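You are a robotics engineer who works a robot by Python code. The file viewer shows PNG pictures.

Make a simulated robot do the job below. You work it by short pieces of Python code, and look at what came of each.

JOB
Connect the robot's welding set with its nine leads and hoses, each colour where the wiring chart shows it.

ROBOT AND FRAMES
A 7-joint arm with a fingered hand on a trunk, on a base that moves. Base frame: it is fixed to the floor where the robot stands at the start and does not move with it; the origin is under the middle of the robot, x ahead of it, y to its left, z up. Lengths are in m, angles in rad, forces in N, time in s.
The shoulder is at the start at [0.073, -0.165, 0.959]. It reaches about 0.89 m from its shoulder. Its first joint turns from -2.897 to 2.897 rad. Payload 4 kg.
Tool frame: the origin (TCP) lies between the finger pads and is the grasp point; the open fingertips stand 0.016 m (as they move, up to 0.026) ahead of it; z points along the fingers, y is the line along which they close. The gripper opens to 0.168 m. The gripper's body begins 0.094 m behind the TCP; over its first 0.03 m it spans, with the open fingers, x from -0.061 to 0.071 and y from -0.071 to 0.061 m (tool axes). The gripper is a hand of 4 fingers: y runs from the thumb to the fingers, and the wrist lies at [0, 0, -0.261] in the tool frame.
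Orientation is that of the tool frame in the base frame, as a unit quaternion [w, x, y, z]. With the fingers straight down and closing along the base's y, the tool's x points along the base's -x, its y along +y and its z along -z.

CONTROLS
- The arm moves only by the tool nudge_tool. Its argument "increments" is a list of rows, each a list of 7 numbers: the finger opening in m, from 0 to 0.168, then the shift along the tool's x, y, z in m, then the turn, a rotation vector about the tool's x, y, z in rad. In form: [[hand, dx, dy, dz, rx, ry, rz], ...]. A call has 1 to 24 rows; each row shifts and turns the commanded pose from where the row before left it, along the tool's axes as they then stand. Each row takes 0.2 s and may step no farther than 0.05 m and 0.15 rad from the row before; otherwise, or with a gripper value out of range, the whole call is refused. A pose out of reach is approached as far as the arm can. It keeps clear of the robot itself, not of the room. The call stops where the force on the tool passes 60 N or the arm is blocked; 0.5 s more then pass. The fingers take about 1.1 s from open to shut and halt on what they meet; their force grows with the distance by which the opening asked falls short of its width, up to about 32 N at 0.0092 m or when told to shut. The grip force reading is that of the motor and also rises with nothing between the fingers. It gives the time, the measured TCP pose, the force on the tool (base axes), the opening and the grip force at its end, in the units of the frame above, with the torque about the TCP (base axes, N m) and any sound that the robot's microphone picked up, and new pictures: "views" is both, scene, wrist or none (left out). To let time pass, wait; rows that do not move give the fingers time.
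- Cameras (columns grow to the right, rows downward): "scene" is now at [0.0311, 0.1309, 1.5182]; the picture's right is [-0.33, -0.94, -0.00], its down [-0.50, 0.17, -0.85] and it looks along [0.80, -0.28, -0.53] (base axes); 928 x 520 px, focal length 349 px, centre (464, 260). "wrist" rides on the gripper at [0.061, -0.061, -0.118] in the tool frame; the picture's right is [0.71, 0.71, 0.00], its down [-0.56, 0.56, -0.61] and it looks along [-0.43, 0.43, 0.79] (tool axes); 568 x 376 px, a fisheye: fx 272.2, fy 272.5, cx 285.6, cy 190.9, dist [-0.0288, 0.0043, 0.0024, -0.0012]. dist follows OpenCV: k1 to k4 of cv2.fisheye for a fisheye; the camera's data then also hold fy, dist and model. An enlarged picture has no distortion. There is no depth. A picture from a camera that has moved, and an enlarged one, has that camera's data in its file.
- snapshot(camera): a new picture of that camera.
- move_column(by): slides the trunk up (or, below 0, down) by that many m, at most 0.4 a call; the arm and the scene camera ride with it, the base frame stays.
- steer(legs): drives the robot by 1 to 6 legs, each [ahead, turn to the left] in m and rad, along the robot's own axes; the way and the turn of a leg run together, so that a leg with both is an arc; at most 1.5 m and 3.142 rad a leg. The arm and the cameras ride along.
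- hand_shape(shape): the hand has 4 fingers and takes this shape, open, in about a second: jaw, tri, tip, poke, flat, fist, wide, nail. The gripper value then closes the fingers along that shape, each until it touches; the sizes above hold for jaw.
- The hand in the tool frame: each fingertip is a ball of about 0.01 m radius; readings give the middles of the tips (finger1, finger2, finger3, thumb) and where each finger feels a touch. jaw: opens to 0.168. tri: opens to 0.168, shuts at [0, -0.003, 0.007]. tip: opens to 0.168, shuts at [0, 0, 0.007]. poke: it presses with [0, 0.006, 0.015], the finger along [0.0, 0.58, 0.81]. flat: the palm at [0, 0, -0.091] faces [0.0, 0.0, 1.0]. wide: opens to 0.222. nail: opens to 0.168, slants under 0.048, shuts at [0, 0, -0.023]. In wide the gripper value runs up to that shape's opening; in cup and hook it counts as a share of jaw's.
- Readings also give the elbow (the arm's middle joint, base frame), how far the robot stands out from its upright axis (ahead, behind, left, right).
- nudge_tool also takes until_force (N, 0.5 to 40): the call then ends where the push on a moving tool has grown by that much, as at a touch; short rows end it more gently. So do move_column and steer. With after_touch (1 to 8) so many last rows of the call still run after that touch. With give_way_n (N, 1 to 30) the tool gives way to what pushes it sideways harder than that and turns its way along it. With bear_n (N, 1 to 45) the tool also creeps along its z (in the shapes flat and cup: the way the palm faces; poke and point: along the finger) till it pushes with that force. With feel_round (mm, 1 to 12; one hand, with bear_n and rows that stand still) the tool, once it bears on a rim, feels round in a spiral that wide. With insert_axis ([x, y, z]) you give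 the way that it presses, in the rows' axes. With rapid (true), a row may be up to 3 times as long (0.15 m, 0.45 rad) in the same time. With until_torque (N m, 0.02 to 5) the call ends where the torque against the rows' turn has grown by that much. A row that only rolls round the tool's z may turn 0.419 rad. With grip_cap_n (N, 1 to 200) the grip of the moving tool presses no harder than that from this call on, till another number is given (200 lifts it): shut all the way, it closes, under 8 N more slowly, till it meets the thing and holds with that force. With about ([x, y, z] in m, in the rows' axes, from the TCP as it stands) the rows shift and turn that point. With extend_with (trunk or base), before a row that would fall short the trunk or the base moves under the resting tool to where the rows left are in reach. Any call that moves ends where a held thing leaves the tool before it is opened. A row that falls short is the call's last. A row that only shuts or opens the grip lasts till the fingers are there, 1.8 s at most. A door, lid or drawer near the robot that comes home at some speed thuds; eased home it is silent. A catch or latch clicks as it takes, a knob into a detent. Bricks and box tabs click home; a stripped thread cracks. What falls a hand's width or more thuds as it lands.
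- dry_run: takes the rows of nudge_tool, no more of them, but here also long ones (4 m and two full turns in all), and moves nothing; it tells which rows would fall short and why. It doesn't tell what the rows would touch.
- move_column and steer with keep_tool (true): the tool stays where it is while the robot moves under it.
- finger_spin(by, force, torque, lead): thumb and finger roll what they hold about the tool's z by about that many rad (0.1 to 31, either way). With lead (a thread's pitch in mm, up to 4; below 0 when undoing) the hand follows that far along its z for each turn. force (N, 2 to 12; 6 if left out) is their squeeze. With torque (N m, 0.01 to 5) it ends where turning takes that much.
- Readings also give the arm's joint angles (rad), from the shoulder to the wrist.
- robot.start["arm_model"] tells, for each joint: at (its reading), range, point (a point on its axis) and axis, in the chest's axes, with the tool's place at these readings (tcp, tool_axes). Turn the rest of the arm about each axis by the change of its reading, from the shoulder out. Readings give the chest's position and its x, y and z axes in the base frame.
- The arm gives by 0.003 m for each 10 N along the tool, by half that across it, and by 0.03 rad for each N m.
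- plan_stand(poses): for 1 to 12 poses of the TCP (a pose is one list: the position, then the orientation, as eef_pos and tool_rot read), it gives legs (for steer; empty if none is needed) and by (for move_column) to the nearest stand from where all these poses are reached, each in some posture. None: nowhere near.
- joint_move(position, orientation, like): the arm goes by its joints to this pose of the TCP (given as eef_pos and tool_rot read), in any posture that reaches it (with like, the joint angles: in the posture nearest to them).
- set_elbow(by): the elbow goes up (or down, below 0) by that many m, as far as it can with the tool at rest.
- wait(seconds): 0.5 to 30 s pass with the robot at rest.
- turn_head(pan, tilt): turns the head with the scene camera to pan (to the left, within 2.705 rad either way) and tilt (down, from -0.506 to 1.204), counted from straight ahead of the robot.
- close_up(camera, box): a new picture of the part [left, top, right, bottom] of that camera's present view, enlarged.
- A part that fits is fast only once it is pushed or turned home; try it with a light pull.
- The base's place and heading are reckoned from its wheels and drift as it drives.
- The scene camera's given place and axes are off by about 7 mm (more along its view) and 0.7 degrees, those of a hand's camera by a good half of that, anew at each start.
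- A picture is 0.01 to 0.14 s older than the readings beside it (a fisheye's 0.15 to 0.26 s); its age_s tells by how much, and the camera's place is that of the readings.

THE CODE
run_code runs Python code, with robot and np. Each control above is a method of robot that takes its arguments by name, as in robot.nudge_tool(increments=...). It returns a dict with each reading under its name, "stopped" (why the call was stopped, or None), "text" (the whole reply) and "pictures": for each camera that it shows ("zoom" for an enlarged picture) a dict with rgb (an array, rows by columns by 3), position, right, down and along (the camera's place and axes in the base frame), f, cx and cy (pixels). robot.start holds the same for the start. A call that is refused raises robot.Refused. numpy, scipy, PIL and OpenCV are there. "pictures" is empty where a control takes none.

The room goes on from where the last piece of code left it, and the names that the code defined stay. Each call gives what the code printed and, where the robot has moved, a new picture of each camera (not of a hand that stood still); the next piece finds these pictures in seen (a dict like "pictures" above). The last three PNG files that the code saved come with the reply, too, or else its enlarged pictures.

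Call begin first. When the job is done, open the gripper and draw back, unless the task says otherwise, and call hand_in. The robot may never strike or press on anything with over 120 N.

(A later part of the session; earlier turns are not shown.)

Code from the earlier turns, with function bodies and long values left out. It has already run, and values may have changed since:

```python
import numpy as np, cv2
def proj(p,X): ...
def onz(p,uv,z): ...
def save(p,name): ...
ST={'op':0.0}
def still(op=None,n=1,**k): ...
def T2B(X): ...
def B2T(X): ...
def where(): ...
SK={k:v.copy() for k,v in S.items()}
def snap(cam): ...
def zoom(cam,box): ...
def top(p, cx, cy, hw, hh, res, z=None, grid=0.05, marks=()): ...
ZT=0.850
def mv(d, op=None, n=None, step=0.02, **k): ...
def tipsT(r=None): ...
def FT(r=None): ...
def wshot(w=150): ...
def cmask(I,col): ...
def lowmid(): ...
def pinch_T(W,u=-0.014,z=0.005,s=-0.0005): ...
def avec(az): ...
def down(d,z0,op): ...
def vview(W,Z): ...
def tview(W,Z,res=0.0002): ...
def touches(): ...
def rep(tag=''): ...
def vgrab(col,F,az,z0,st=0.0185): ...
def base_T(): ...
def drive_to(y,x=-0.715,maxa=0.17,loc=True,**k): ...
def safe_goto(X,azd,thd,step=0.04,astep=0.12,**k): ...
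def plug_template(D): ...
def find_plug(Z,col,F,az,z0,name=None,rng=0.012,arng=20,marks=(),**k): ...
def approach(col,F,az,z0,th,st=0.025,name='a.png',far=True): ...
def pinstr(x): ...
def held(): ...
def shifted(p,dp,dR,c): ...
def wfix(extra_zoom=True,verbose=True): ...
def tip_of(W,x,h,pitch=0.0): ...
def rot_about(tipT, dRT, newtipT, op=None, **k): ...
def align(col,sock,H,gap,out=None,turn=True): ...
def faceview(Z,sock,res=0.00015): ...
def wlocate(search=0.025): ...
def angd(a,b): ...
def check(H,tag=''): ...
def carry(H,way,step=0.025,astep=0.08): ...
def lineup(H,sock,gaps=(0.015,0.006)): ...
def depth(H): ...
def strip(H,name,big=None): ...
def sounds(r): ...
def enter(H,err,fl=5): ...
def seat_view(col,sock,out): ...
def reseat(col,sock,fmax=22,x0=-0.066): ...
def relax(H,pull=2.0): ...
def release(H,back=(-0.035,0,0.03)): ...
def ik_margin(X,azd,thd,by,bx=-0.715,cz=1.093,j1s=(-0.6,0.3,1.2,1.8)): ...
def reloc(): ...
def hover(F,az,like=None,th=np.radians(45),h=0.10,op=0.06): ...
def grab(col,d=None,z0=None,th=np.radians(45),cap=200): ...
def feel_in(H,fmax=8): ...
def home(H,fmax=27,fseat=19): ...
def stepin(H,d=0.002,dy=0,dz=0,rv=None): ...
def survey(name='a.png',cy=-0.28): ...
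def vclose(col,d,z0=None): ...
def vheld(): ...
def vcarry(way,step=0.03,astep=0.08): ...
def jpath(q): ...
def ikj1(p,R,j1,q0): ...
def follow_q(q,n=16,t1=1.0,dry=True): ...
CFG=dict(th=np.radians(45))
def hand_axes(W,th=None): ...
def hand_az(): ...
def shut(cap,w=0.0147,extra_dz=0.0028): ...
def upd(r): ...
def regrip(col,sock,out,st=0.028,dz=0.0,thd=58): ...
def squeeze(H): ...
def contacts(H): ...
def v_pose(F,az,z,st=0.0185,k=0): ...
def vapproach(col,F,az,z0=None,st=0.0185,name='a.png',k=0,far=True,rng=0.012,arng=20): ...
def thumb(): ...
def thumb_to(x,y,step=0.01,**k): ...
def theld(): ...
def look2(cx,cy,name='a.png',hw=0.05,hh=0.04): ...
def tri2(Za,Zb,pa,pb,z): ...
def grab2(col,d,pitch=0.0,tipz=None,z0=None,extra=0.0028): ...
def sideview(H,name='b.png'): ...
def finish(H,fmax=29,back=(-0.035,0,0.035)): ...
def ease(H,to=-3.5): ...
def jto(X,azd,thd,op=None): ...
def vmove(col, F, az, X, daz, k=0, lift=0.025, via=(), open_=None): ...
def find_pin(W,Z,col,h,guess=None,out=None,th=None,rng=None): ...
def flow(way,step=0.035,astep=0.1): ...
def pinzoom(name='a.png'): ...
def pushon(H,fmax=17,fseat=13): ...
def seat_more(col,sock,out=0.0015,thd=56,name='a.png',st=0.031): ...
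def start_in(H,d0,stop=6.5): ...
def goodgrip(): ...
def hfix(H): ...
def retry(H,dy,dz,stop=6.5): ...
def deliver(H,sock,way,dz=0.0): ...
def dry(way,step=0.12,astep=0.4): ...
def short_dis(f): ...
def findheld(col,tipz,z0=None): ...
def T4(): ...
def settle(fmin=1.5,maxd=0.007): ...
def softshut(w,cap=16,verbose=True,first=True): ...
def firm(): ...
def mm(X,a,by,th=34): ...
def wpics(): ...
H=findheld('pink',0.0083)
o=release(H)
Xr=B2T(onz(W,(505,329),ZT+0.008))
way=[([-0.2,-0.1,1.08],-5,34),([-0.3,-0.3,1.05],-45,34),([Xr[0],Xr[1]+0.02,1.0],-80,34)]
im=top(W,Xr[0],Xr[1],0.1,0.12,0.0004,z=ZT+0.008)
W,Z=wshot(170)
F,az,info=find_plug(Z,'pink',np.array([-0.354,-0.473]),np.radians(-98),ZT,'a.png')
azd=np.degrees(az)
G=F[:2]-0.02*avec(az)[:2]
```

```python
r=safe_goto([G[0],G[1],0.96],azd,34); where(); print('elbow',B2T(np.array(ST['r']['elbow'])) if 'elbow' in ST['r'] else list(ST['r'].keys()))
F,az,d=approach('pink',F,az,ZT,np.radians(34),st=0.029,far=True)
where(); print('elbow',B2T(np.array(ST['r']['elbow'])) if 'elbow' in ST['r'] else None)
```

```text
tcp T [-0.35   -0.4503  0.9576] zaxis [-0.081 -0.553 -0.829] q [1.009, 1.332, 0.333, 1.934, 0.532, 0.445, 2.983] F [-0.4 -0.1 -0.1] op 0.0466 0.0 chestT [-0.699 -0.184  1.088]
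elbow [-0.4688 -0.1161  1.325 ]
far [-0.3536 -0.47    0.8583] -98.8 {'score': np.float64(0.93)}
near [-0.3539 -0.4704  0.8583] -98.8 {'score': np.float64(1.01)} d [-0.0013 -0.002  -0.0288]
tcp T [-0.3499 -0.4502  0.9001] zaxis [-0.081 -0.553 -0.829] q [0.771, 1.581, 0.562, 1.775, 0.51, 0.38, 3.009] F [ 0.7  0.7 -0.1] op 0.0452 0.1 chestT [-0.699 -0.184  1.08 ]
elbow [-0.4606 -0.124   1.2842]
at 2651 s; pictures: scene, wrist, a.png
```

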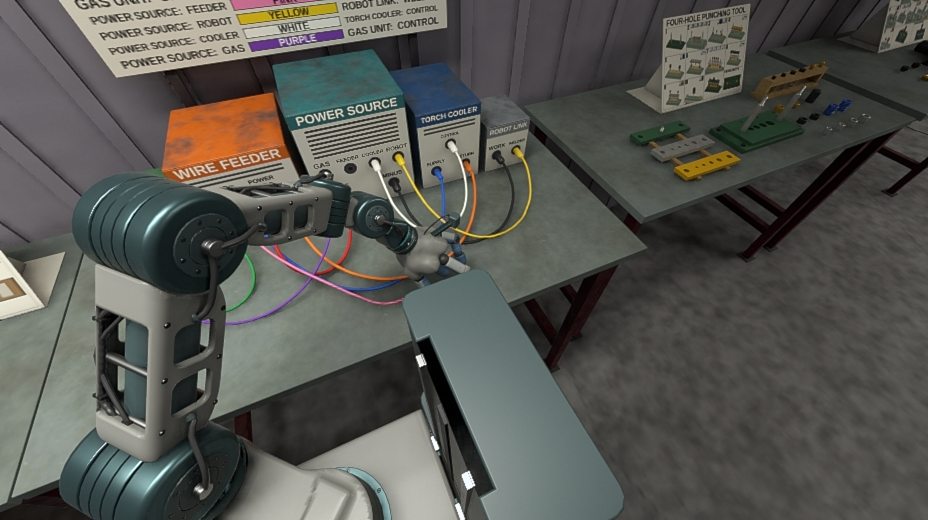

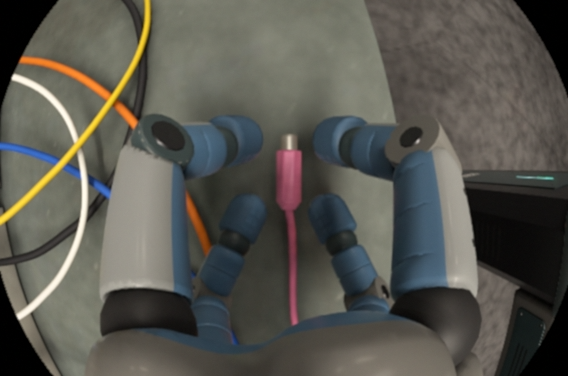

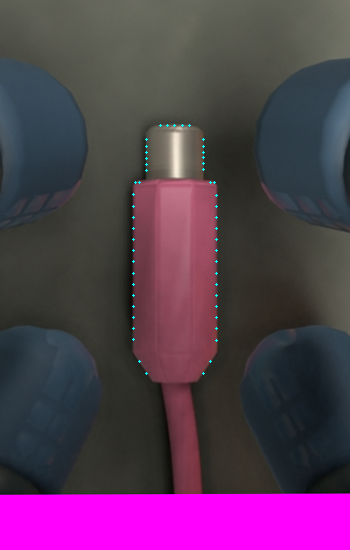

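```python
down(d,ZT,0.0166*1.42+0.0125); print('down',(tipsT()[1:3,2]-ZT).round(4),FT().round(1))
settle(fmin=2.0)
softshut(0.0166,16)
firm()
H=findheld('pink',0.0083)
mv([0,0,0.02],n=2); rep('lifted')
```

```text
down [0.0127 0.0121] [-0.4 -0.1  1.7]
settled op 0.0364 gf 0.0 r/z [(26.5, 6.3), (27.8, 6.1), (27.1, 6.6), (26.9, 5.7)] usz [None, (-25.3, -16.4, 16.6), (-23.5, 15.7, 17.8), None] []
   h [0.0122 0.0123] 2.9
op0.0329 op 0.0359 gf 5.0 r/z [(19.9, 2.9), (24.5, 4.9), (21.9, 5.1), (22.0, 4.4)] usz [None, (-17.0, -7.6, 4.2), (-16.3, 7.8, 5.1), None] []
   h [0.012  0.0133] [-0.1 -0.4  0.2]
cap8 op 0.0339 gf 8.1 r/z [(16.5, 1.8), (23.0, 4.4), (21.4, 4.3), (19.8, 2.8)] usz [None, (-15.8, -9.2, 5.4), (-14.8, 8.3, 4.9), None] []
cap16 op 0.0321 gf 16.2 r/z [(8.7, -2.1), (21.8, 3.2), (20.2, 4.5), (14.0, 0.8)] usz [None, (-15.0, -8.2, 5.4), (-14.6, 7.4, 4.6), None] []
cap24 op 0.0322 gf 24.1 r/z [(5.1, -3.7), (20.9, 4.5), (18.7, 4.3), (11.7, -0.9)] usz [None, (-16.5, -8.8, 5.2), (-13.9, 7.1, 3.6), None] []
cap200 op 0.0319 gf 32.2 r/z [(4.1, -4.7), (22.0, 5.2), (14.9, 0.8), (11.7, -0.9)] usz [None, (-15.6, -9.6, 6.2), (-12.7, 5.9, 5.7), None] []
h -0.0174 a 34.0 s -5.3 yaw -0.7 sc 1.032 0.7 F [ 0.2 -0.3 -0.2]
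lifted op 0.0319 gf 32.3 r/z [(4.1, -4.7), (22.0, 5.2), (14.9, 0.8), (11.7, -0.9)] usz [None, (-15.5, -9.7, 6.2), (-12.8, 5.9, 6.1), None] []
at 2668 s; pictures: scene, wrist, 3270_zoom.png
```

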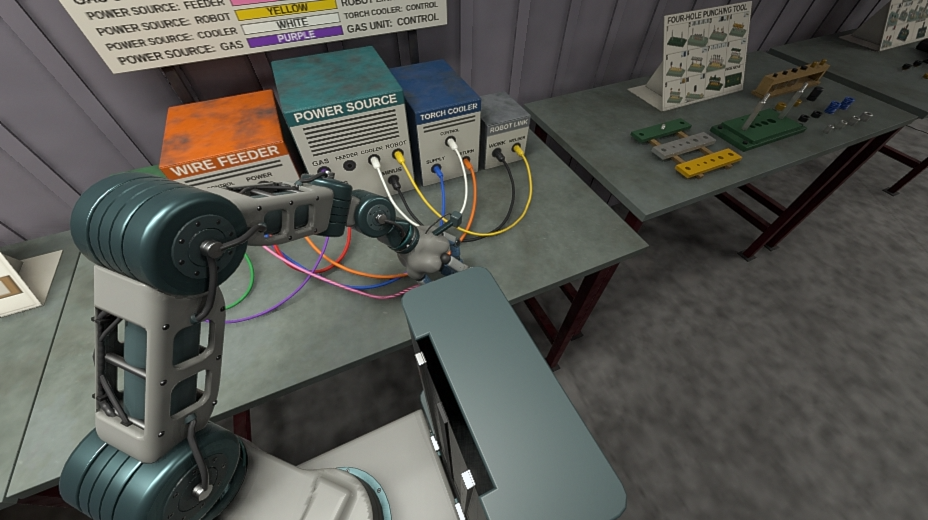

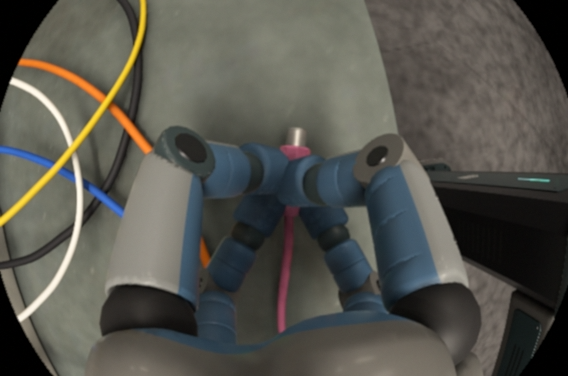

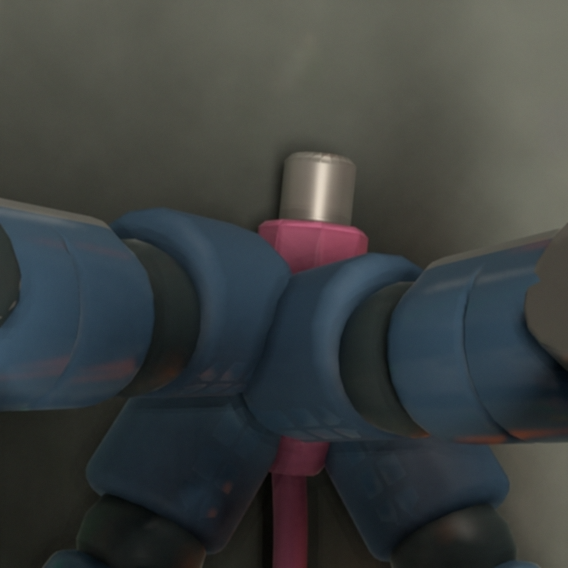

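```python
r=mv([0,0,-0.021],n=10,until_force=2.5)
print(lowmid(),FT())
still(0.0,1,grip_cap_n=5)
r=still(0.038,2,grip_cap_n=200)
mv([0,0,0.025],n=2)
F,az,d=approach('pink',F,az,ZT,np.radians(34),st=0.029,far=True)
where()
```

```text
[-0.351  -0.4428  0.8656] [ 0.5229  0.7593 -0.5   ]
far [-0.3527 -0.4739  0.8583] -99.5 {'score': np.float64(0.81)}
near [-0.3528 -0.4726  0.8583] -99.2 {'score': np.float64(0.85)} d [-0.0009  0.0013 -0.0303]
tcp T [-0.3482 -0.4565  0.9011] zaxis [-0.092 -0.552 -0.829] q [0.794, 1.564, 0.571, 1.754, 0.518, 0.396, 3.011] F [-0.1  0.3 -0.3] op 0.046 0.1 chestT [-0.697 -0.184  1.078]
at 2678 s; pictures: scene, wrist, a.png
```

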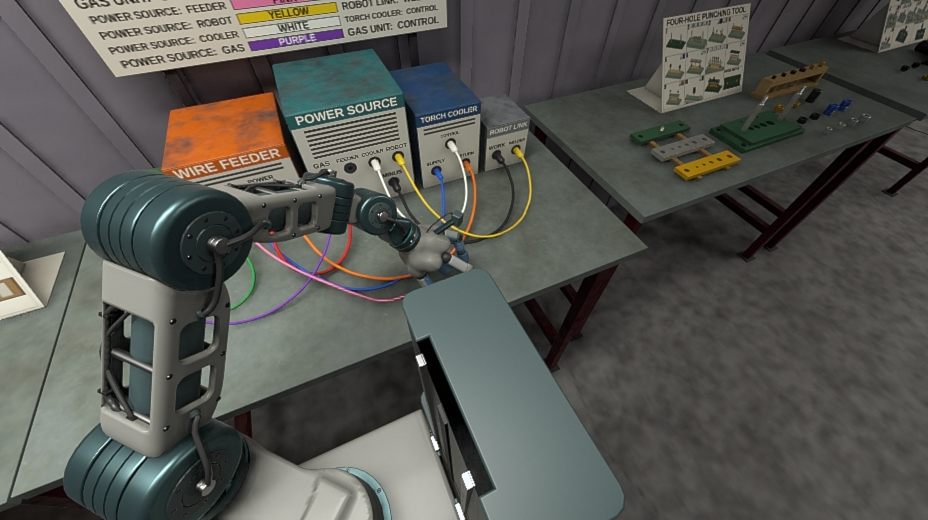

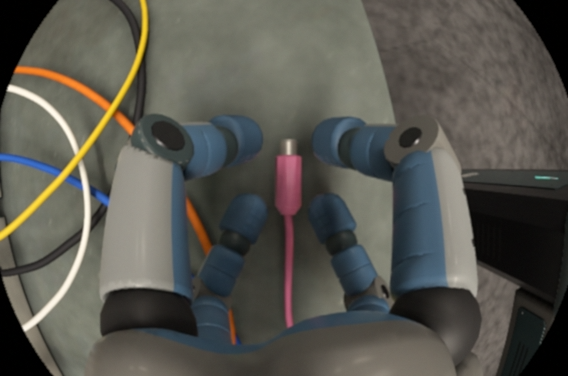

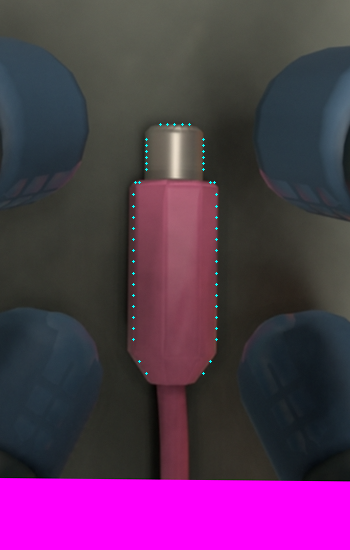

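```python
def radii():
    return [float(np.hypot(*x[:2]))*1000 for x in ST['r']['fingertips'][1:3]]
down(d,ZT,0.0166*1.42+0.0125); print('down',(tipsT()[1:3,2]-ZT).round(4),FT().round(1))
settle(fmin=2.0)
softshut(0.0166,16)
for cap in (21,26):
    t=T4(); rr=radii()
    if t[1] is None or t[2] is None or (t[1][2]+t[2][2])/2>7.3 or abs(rr[0]-rr[1])>1.8: break
    still(0.0,2,grip_cap_n=cap); rep('cap%d'%cap)
H=findheld('pink',0.0083)
mv([0,0,0.02],n=2); rep('lifted')
```

```text
down [0.0126 0.0119] [-0.3  0.1  0.4]
settled op 0.0367 gf 0.1 r/z [(26.7, 6.9), (27.2, 6.0), (26.4, 5.5), (27.9, 7.0)] usz [None, (-23.6, -15.6, 17.4), (-23.8, 15.2, 18.5), None] []
   h [0.0123 0.0131] 2.1
op0.0329 op 0.0313 gf 0.0 r/z [(24.8, 7.4), (25.2, 5.4), (25.4, 5.8), (26.4, 7.0)] usz [None, (-22.2, -13.4, 16.3), (-22.1, 12.9, 16.4), None] []
   h [0.0133 0.0129] [0.1 0.4 2.8]
op0.0297 op 0.0299 gf 0.1 r/z [(24.3, 7.1), (23.8, 6.1), (23.8, 5.2), (24.1, 6.4)] usz [None, (-20.0, -11.2, 12.8), (-20.2, 11.5, 12.1), None] []
   h [0.0127 0.0134] [-0.   0.4  2.9]
op0.0265 op 0.0298 gf 5.3 r/z [(16.2, 3.8), (21.9, 6.4), (22.3, 5.4), (20.1, 3.9)] usz [None, (-16.3, -9.9, 6.7), (-15.8, 9.1, 9.0), None] []
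   h [0.0121 0.0127] [ 0.7 -0.1  1.7]
op0.0233 op 0.0287 gf 5.3 r/z [(16.2, 3.8), (21.9, 6.4), (22.3, 5.4), (19.7, 5.6)] usz [None, (-16.5, -9.3, 7.5), (-16.0, 9.3, 9.3), None] []
   h [0.0123 0.0129] [ 0.7 -0.4  2.5]
cap8 op 0.0273 gf 8.2 r/z [(11.2, 2.4), (20.6, 6.3), (22.3, 5.4), (16.5, 3.2)] usz [None, (-15.8, -9.5, 7.1), (-15.3, 8.5, 6.9), None] []
cap16 op 0.0274 gf 16.1 r/z [(6.3, -0.9), (21.5, 5.2), (21.3, 5.1), (12.9, 0.8)] usz [None, (-15.2, -8.8, 4.7), (-16.2, 7.4, 6.2), None] []
cap21 op 0.0274 gf 20.7 r/z [(5.8, -1.8), (20.4, 4.8), (21.3, 5.1), (11.9, 1.0)] usz [None, (-15.1, -8.8, 5.8), (-14.5, 9.0, 6.1), None] []
cap26 op 0.0272 gf 25.7 r/z [(5.1, -2.4), (20.4, 4.8), (19.9, 4.6), (11.9, 1.0)] usz [None, (-15.6, -8.6, 6.4), (-14.8, 7.8, 5.4), None] []
h -0.0156 a 33.7 s 0.4 yaw 2.4 sc 0.990 0.91 F [ 0.  -0.2  0.3]
lifted op 0.0272 gf 26.4 r/z [(5.1, -2.4), (20.4, 4.8), (19.9, 4.6), (12.3, 0.4)] usz [None, (-15.1, -8.5, 5.8), (-14.4, 7.9, 6.2), None] []
at 2702 s; pictures: scene, wrist, 3304_zoom.png
```

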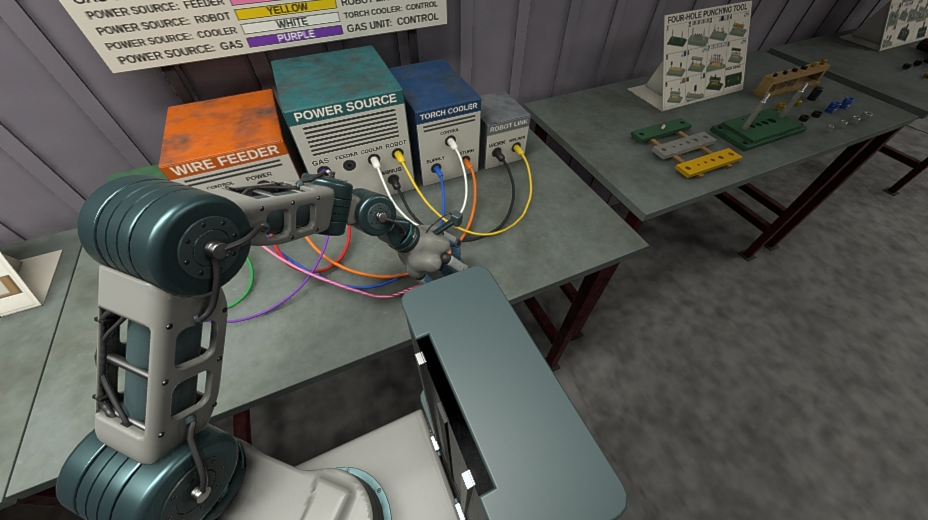

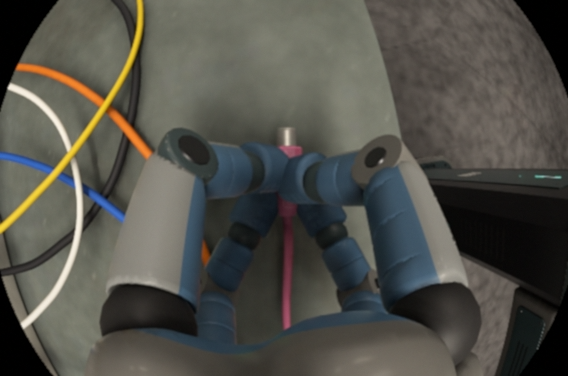

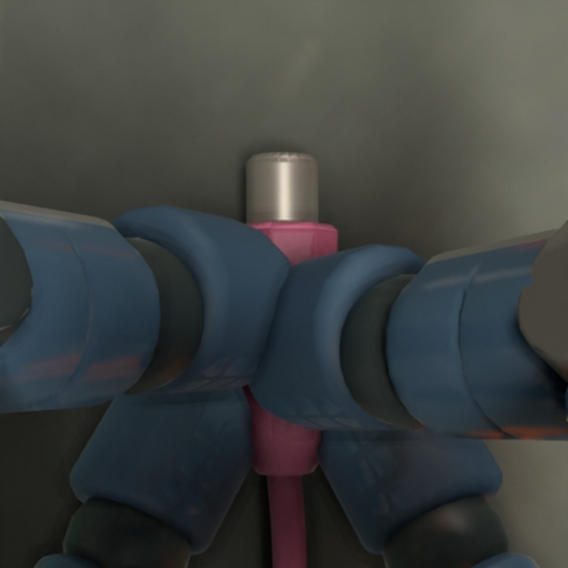

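```python
hfix(H)
thd=np.degrees(CFG['th'])
r=flow([([-0.342,-0.425,0.94],-92,thd),([-0.315,-0.38,1.0],-68,thd)],step=0.025,astep=0.08)
rep('mid')
if r is not None and held():
    r=flow([([-0.245,-0.34,1.01],-32,thd),([-0.14,-0.322,1.0],-2,thd)],step=0.025,astep=0.08)
    print(check(H)); where()
```

```text
h -0.0156 by contacts -0.018
mid op 0.0272 gf 26.1 r/z [(5.1, -2.4), (20.4, 4.8), (19.9, 4.6), (12.3, 0.4)] usz [None, (-14.8, -8.9, 5.5), (-14.2, 7.8, 5.9), None] []
 op 0.0273 gf 26.0 r/z [(4.1, -1.7), (20.4, 4.8), (19.9, 4.6), (12.3, 0.4)] usz [None, (-15.7, -8.5, 6.9), (-15.4, 7.6, 5.3), None] []
      a 34.3 s 0.6 yaw 4.1 sc 0.993 0.69
True
tcp T [-0.1403 -0.3212  1.0034] zaxis [ 0.559 -0.017 -0.829] q [0.838, 1.646, 0.487, 1.52, -0.564, 0.644, 1.939] F [ 0.5  0.6 -0.4] op 0.0273 26.0 chestT [-0.7   -0.184  1.086]
at 2711 s; pictures: scene, wrist, 3312_zoom.png
```

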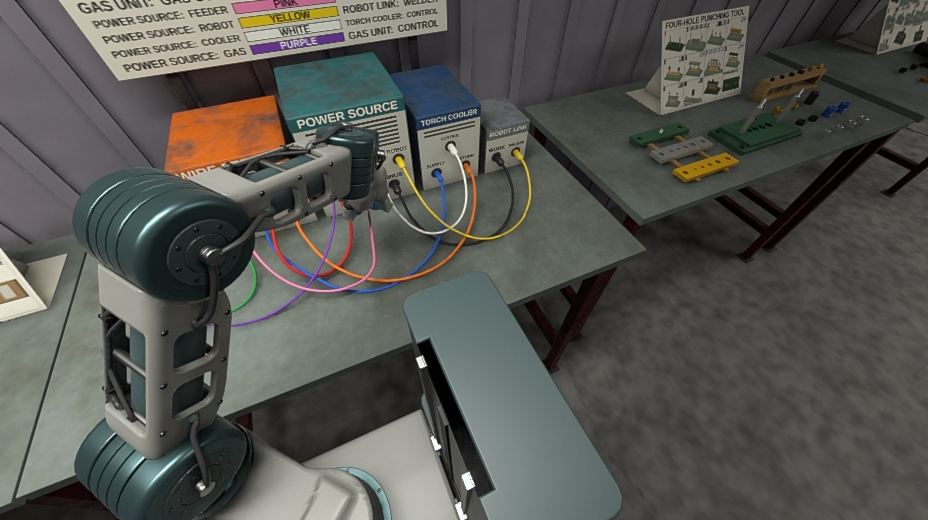

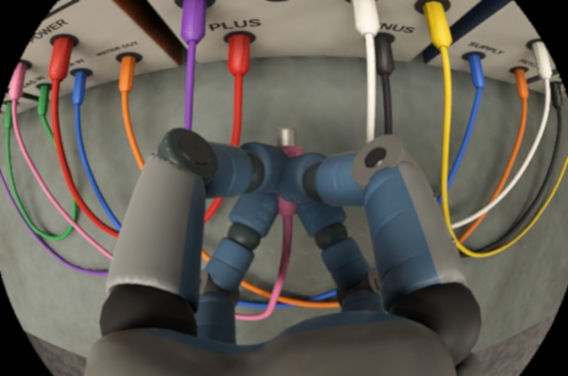

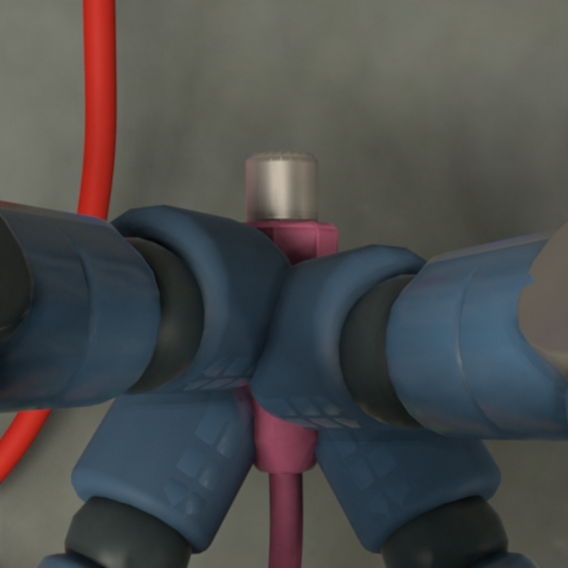

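```python
_align=align
def align(col,sock,H,gap,out=None,turn=False):
    return _align(col,sock,H,gap,out,False)
try:
    d0=deliver(H,'PS_FEEDER',[])
finally:
    align=_align
print(d0)
dd=start_in(H,d0); pinzoom()
```

```text
arrived op 0.0272 gf 26.1 r/z [(4.1, -1.7), (20.4, 4.8), (18.8, 5.6), (12.3, 0.4)] usz [None, (-15.2, -8.6, 6.7), (-15.0, 7.6, 6.0), None] []
wfix ['PS_FEEDER'] dp [ 0.1 -0.8  0. ] dr [-2.   0.  -0.6] res 0.29
 pin a 34.4 s -0.3 yaw 2.6 sc 1.010 sc 0.85 tip-sock mm [-25.8  -0.3  -3. ] axis [ 0.999  0.043 -0.001] seen
wfix ['PS_FEEDER'] dp [-0.3 -0.8 -0.1] dr [-1.9  1.  -0.5] res 0.24
 pin a 34.6 s -0.5 yaw 2.1 sc 1.012 tip-sock [-12.4   0.1   0.7] True
enter [ 0.4 -0.7 -1. ] [-1.2 -0.1 -0.1] []
 op 0.0272 gf 26.1 r/z [(4.1, -1.7), (20.4, 4.8), (18.8, 5.6), (12.3, 0.4)] usz [None, (-15.6, -8.6, 7.4), (-14.7, 8.2, 5.3), None] []
   contact [-42.4  -7.8   1.6]
   contact [-42.8   9.    3.8]
0.3868272662766112
   [ 0.8 -0.5 -1.1] [-5.8  0.2 -0.1] M [-0.02 -0.01] [20.4, 18.8] 25.7 -xx-
   [ 1.6 -1.7 -1.6] [-10.3   0.2   0.5] M [-0.04 -0.04] [20.4, 18.8] 25.9 -xx-
at 2725 s; pictures: scene, wrist, a.png
```

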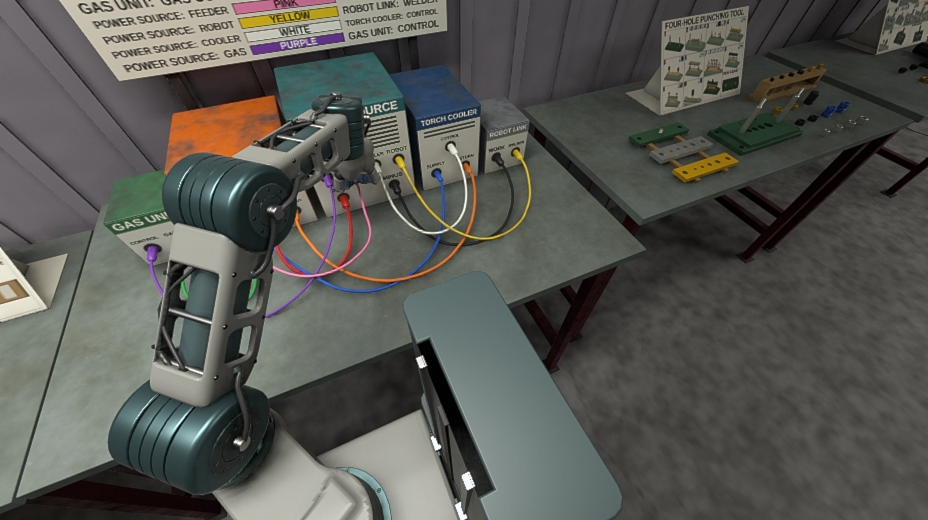

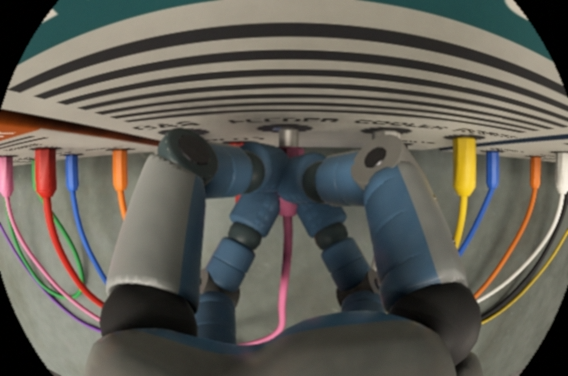

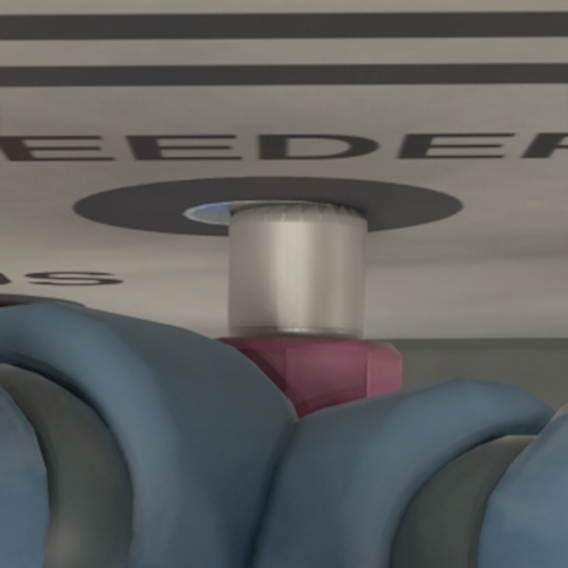

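```python
dd=retry(H,0.0023,0.0004); pinzoom(); rep()
```

```text
[-1.6 -1.1 -1.5] [ 0.1  0.  -0.1] M [-0.02 -0.01] [20.4, 19.3] 26.5 -xx-
   [-1.2  0.5 -0.8] [-0.1  0.1 -0.2] M [-0.02 -0.01] [20.4, 19.3] 25.9 -xx-
   [-1.2 -0.5  0.8] [0.3 0.3 0. ] M [-0.   -0.03] [20.4, 19.3] 26.3 -xx-
   [ 1.3 -0.2 -1.9] [-0.6  0.6 -0.2] M [-0.02  0.  ] [19.1, 19.3] 26.4 -xx-
   [ 3.4 -1.4 -0.4] [-3.2  0.7  0.5] M [-0.01  0.01] [19.1, 19.3] 26.0 -xx-
   [ 3.6  0.9 -0.5] [-3.8  0.7 -0.3] M [-0.02 -0.02] [19.1, 19.3] 25.5 -xx-
   [ 4.6 -0.8 -0.9] [-5.9  0.9  0.6] M [-0.03  0.02] [19.1, 19.3] 26.3 -xx-
 op 0.0271 gf 26.3 r/z [(4.1, -1.7), (19.1, 4.8), (19.3, 3.9), (12.3, 0.4)] usz [None, (-15.8, -8.3, 7.0), (-14.1, 7.1, 5.7), None] []
at 2738 s; pictures: scene, wrist, a.png
```

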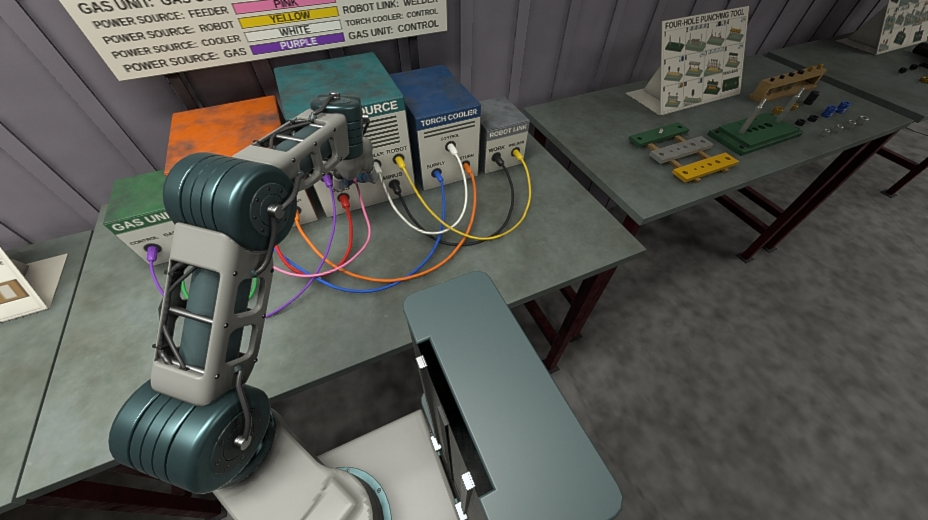

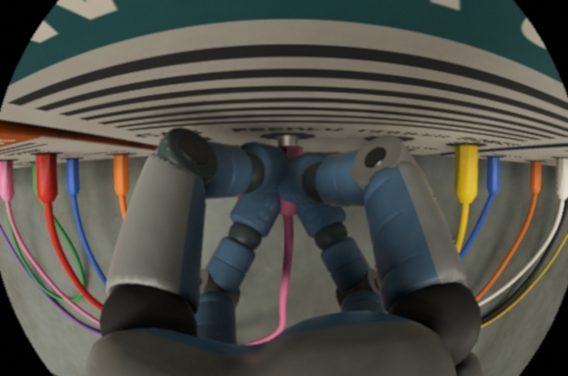

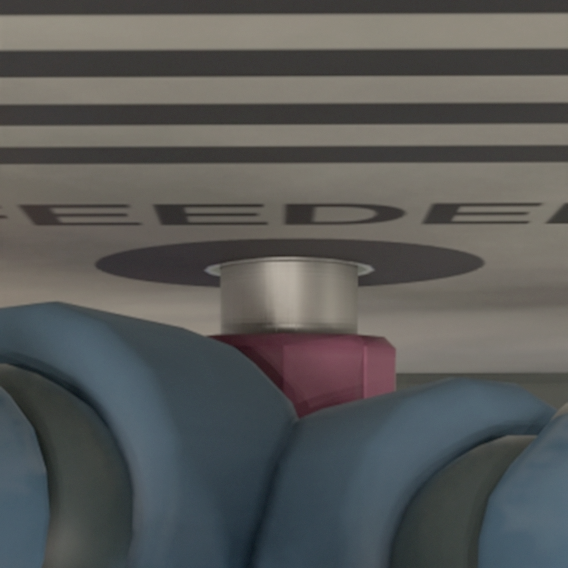

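```python
pushon(H,fmax=15,fseat=12); pinzoom(); rep()
```

```text
[ 5.4 -0.3 -0.7] [-9.8  0.9  0.1] M [-0.07  0.01] [19.1, 19.3] 26.0 -xx-
   [ 7.2 -0.4 -0.1] [-12.    1.1   1. ] M [ 0. -0.] [19.1, 19.3] 26.0 -xx-
   [ 2743.2 heard: snap ]
   [10.1 -0.3 -1.5] [-10.2   1.    1.2] M [-0.03  0.01] [19.1, 19.3] 26.5 -xx-
   [10.1 -1.2  0.7] [-13.7   1.2   1.9] M [0.03 0.02] [19.1, 19.3] 26.3 -xx-
snap True
 op 0.0271 gf 26.3 r/z [(4.1, -1.7), (19.1, 4.8), (19.3, 3.9), (12.3, 0.4)] usz [None, (-15.1, -8.0, 7.0), (-14.6, 7.4, 5.7), None] []
at 2745 s; pictures: scene, wrist, a.png
```

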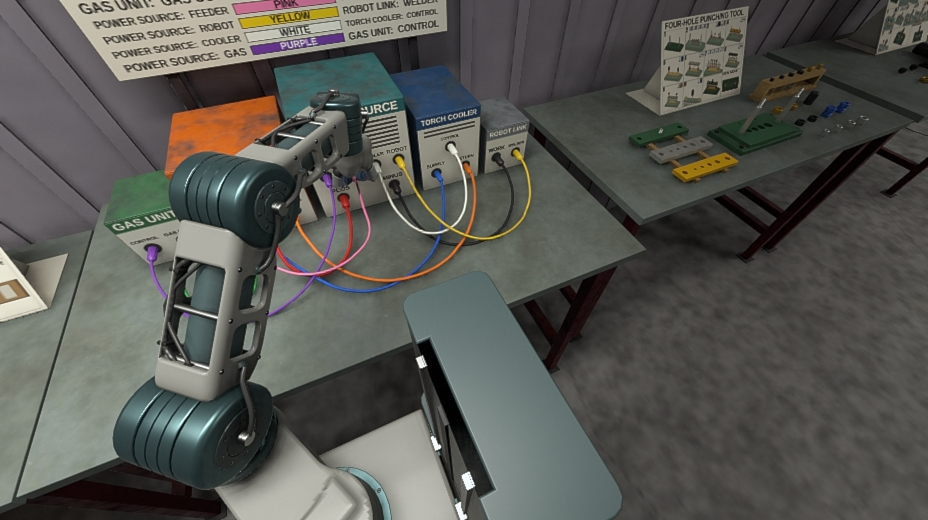

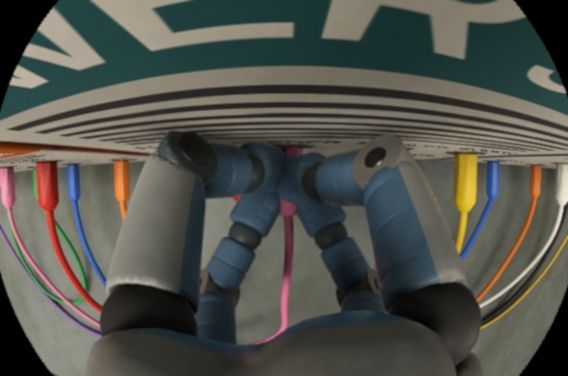

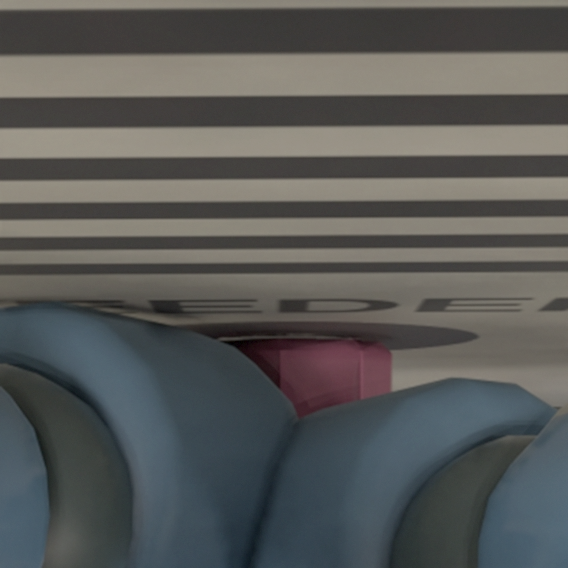

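```python
ease(H,-2)
o=release(H); save(o,'a.png')
```

```text
release [1.2 0.4 2.6] [0.2 0.  0.5] [ 1.1 -0.6 -0.9] []
at 2755 s; pictures: scene, wrist, a.png
```

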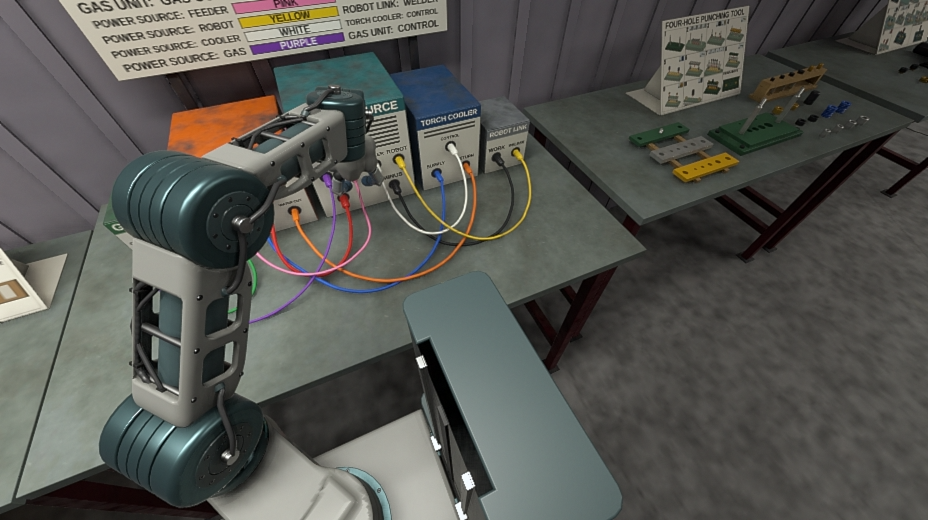

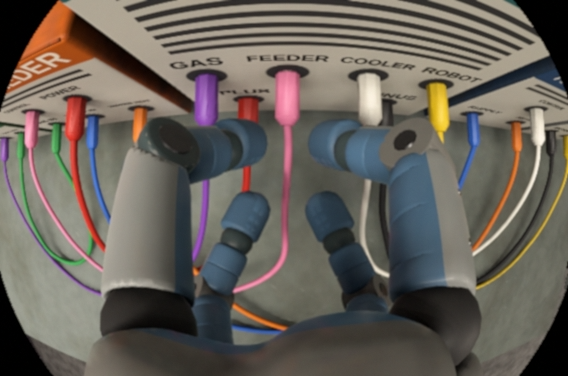

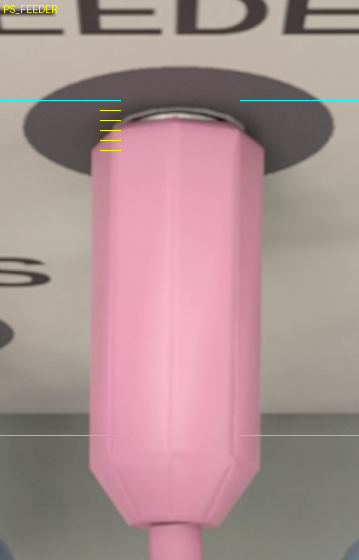

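```python
H=seat_more('pink','PS_FEEDER',0.0018)
```

```text
d [ 0.0075  0.0005 -0.0266] 0.0379
at [-0.4 -0.1 -2.5] [-0.6  0.8  0.3] 0.034 
closed op 0.0091 gf 32.3 r/z [(9.2, 6.6), (19.5, 6.5), (20.2, 5.7), (8.7, 6.1)] usz [None, (-11.9, -7.8, 4.9), (-11.7, 9.3, 5.5), (3.5, 2.0, 7.3)] []
[2.4 0.6 2.2]
   contact [-30.8  -7.    0.9]
   contact [-31.6  10.2   1.7]
   contact [-20.7   3.4  12.7]
   [10.5  0.3  2.7] [-3.7  1.6  1.7] M [-0.06  0.01] [19.5, 20.2] 32.3 -xx-
   [12.2  0.4  3. ] [-8.7  1.7  1.6] M [-0.04  0.04] [19.5, 20.2] 32.8 -xx-
   [12.5  0.3  3.1] [-11.1   2.6   1.2] M [-0.05 -0.01] [19.5, 20.2] 31.6 -xx-
   [12.6  0.3  2.8] [-14.1   2.9   2.5] M [-0.09  0.02] [19.5, 20.2] 31.7 -xx-
   [11.6 -1.1  3.4] [-21.3   4.    1.8] M [-0.2   0.02] [19.5, 20.2] 31.2 -xx-
snap True
release [-2.   0.7  2. ] [0.7 0.3 0.7] [ 0.3 -0.4 -0.2] []
at 2778 s; pictures: scene, wrist, a.png
```

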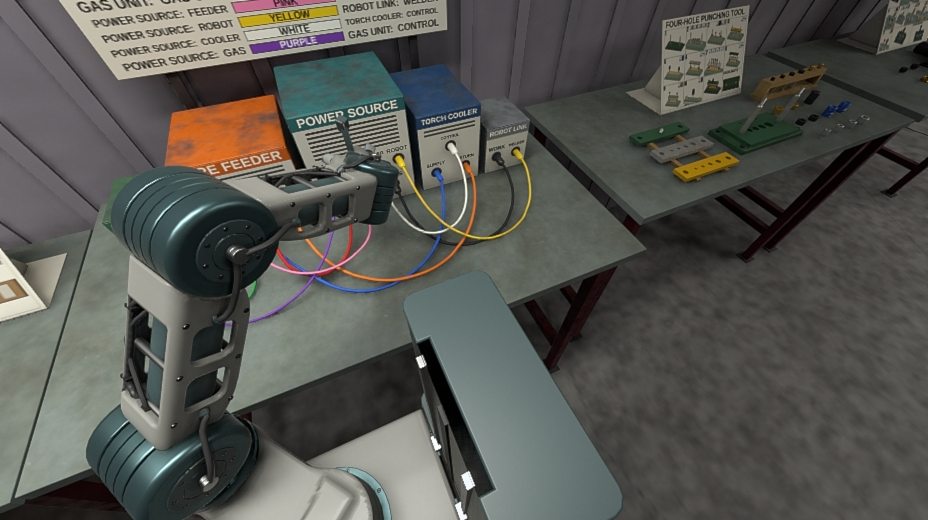

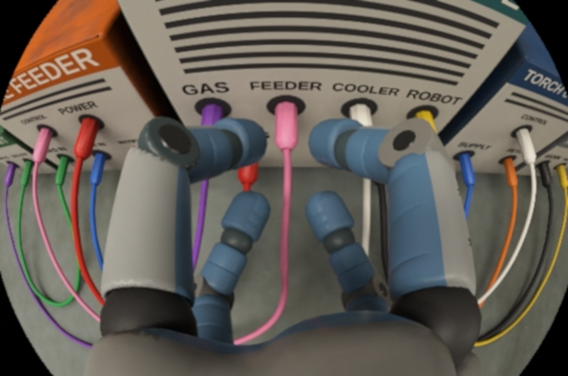

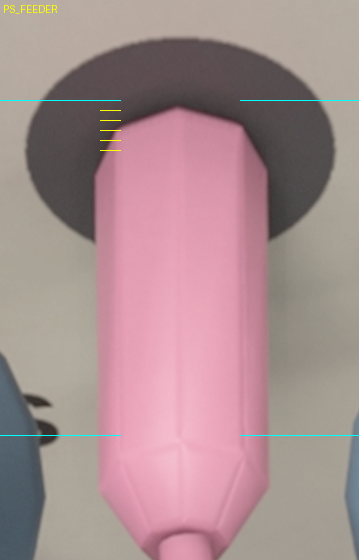

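```python
from PIL import Image, ImageDraw
print({k:np.round(v,3).tolist() for k,v in SK.items()})
SEAT={}
def seatshot(k,W=None):
    W=W or snap('wrist')
    X=T2B(SK[k]+np.array([-0.012,0,0]))
    uv=np.array(proj(W,X)).ravel()
    dist=np.linalg.norm(X-W['position']); w=max(46,min(90,272*0.06/dist))
    box=[int(uv[0]-w/2),int(uv[1]-w/2),int(uv[0]+w/2),int(uv[1]+w/2)]
    if box[0]<0 or box[1]<0 or box[2]>568 or box[3]>376: print(k,'out',box); return
    Z=zoom('wrist',box)
    im=Image.fromarray(Z['rgb']).resize((330,330),Image.LANCZOS); ImageDraw.Draw(im).text((4,4),k,fill=(255,255,0))
    SEAT[k]=np.array(im)
def mosaic(keys,name,nc=3):
    ims=[SEAT.get(k,np.zeros((330,330,3),np.uint8)) for k in keys]
    while len(ims)%nc: ims.append(np.zeros((330,330,3),np.uint8))
    Image.fromarray(np.vstack([np.hstack(ims[i:i+nc]) for i in range(0,len(ims),nc)])).save(name)
r=safe_goto([-0.12,-0.321,1.05],0,34,op=0.05)
for y,ks in ((-0.345,['PS_COOLER','PS_FEEDER']),(-0.29,['PS_GAS','PS_PLUS']),(-0.15,['WF_POWER','WF_WATEROUT']),(-0.075,['WF_WATERIN']),(-0.01,['WF_CONTROL','WF_GASIN']),(0.128,['GU_GASOUT','GU_CONTROL'])):
    r=safe_goto([-0.095,y,1.045],0,34)
    if r is None or r['stopped']: print('stop',y); break
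    still(n=2); W=snap('wrist')
    for k in ks: seatshot(k,W)
mosaic(['GU_CONTROL','GU_GASOUT','WF_GASIN','WF_CONTROL','WF_WATERIN','WF_POWER'],'a.png')
mosaic(['WF_WATEROUT','PS_GAS','PS_PLUS','PS_FEEDER','PS_COOLER'],'b.png')
```

```text
{'GU_CONTROL': [0.0, 0.161, 0.903], 'GU_GASOUT': [0.0, 0.095, 0.903], 'WF_CONTROL': [0.0, -0.041, 0.978], 'WF_POWER': [0.0, -0.122, 0.978], 'WF_GASIN': [0.0, -0.007, 0.903], 'WF_WATERIN': [0.0, -0.082, 0.903], 'WF_WATEROUT': [0.0, -0.157, 0.903], 'PS_GAS': [0.0, -0.259, 0.978], 'PS_FEEDER': [0.0, -0.321, 0.978], 'PS_COOLER': [0.0, -0.383, 0.978], 'PS_ROBOT': [0.0, -0.445, 0.978], 'PS_PLUS': [0.0, -0.282, 0.903], 'PS_MINUS': [0.0, -0.422, 0.903], 'TC_CONTROL': [0.0, -0.592, 0.978], 'TC_SUPPLY': [0.0, -0.547, 0.903], 'TC_RETURN': [0.0, -0.637, 0.903], 'RL_WORK': [0.0, -0.739, 0.903], 'RL_WELDER': [0.0, -0.805, 0.903]}
at 2789 s; pictures: scene, wrist, a.png, b.png
```

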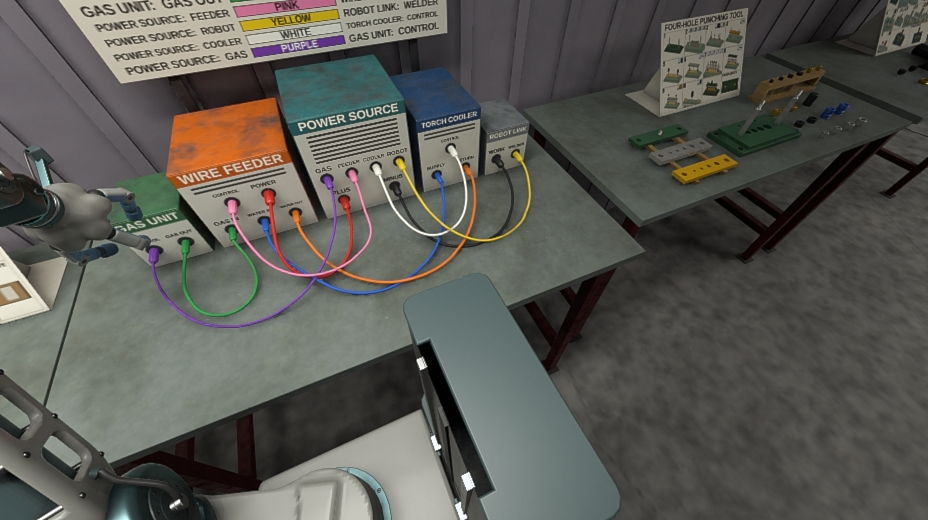

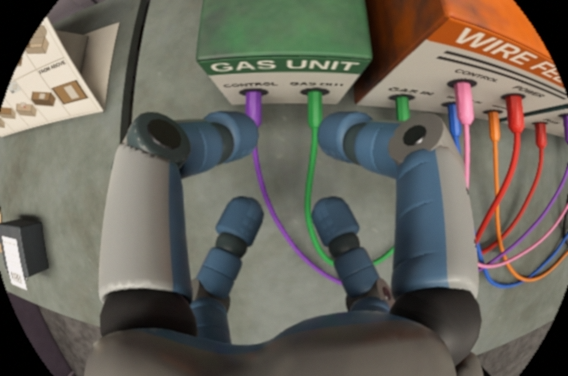

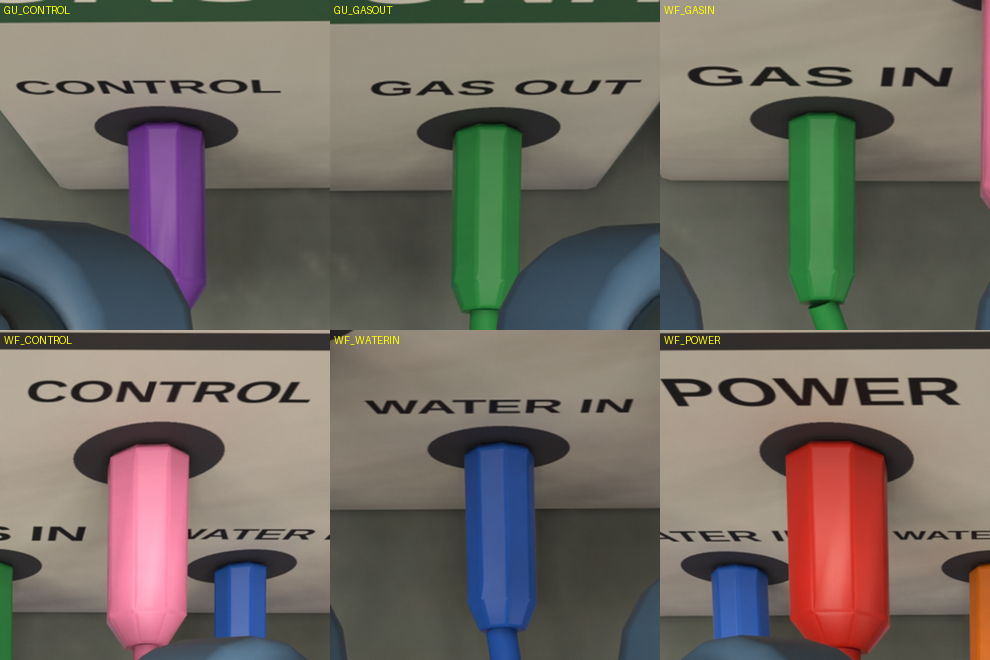

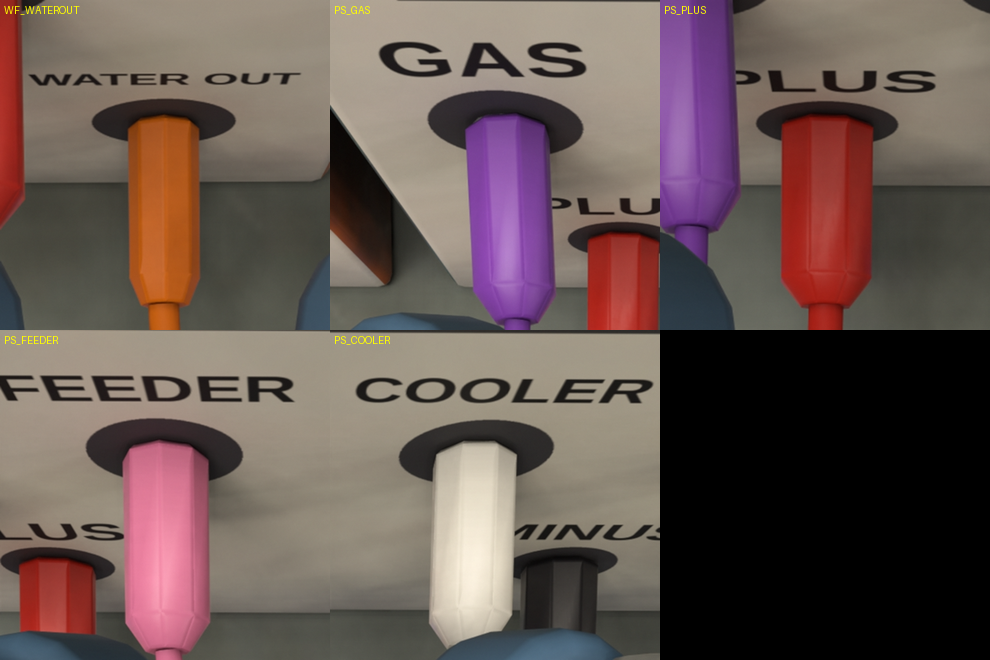

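```python
r=safe_goto([-0.2,-0.1,1.09],0,34)
b=base_T(); drive_to(-0.55,x=b[0][0],loc=False); print(base_T()); where()
for y,ks in ((-0.425,['PS_ROBOT','PS_MINUS']),(-0.56,['TC_SUPPLY','TC_CONTROL']),(-0.635,['TC_RETURN']),(-0.772,['RL_WORK','RL_WELDER'])):
    r=safe_goto([-0.10,y,1.05],0,34)
    if r is None or r['stopped']: print('stop',y); break
    still(n=2); W=snap('wrist')
    for k in ks: seatshot(k,W)
mosaic(['PS_ROBOT','PS_MINUS','TC_SUPPLY','TC_CONTROL','TC_RETURN','RL_WORK','RL_WELDER'],'a.png',4)
```

```text
(array([-0.6934, -0.5596]), np.float64(1.5844163092912256))
tcp T [-0.1952 -0.4709  1.0909] zaxis [ 0.559  0.008 -0.829] q [0.513, 1.573, -0.066, 1.939, -0.37, 0.7, 2.166] F [-0.4 -1.1 -0.2] op 0.049 0.0 chestT [-0.693 -0.56   1.093]
goto residual 0.0044 0.004 []
at 2800 s; pictures: scene, wrist, a.png
```

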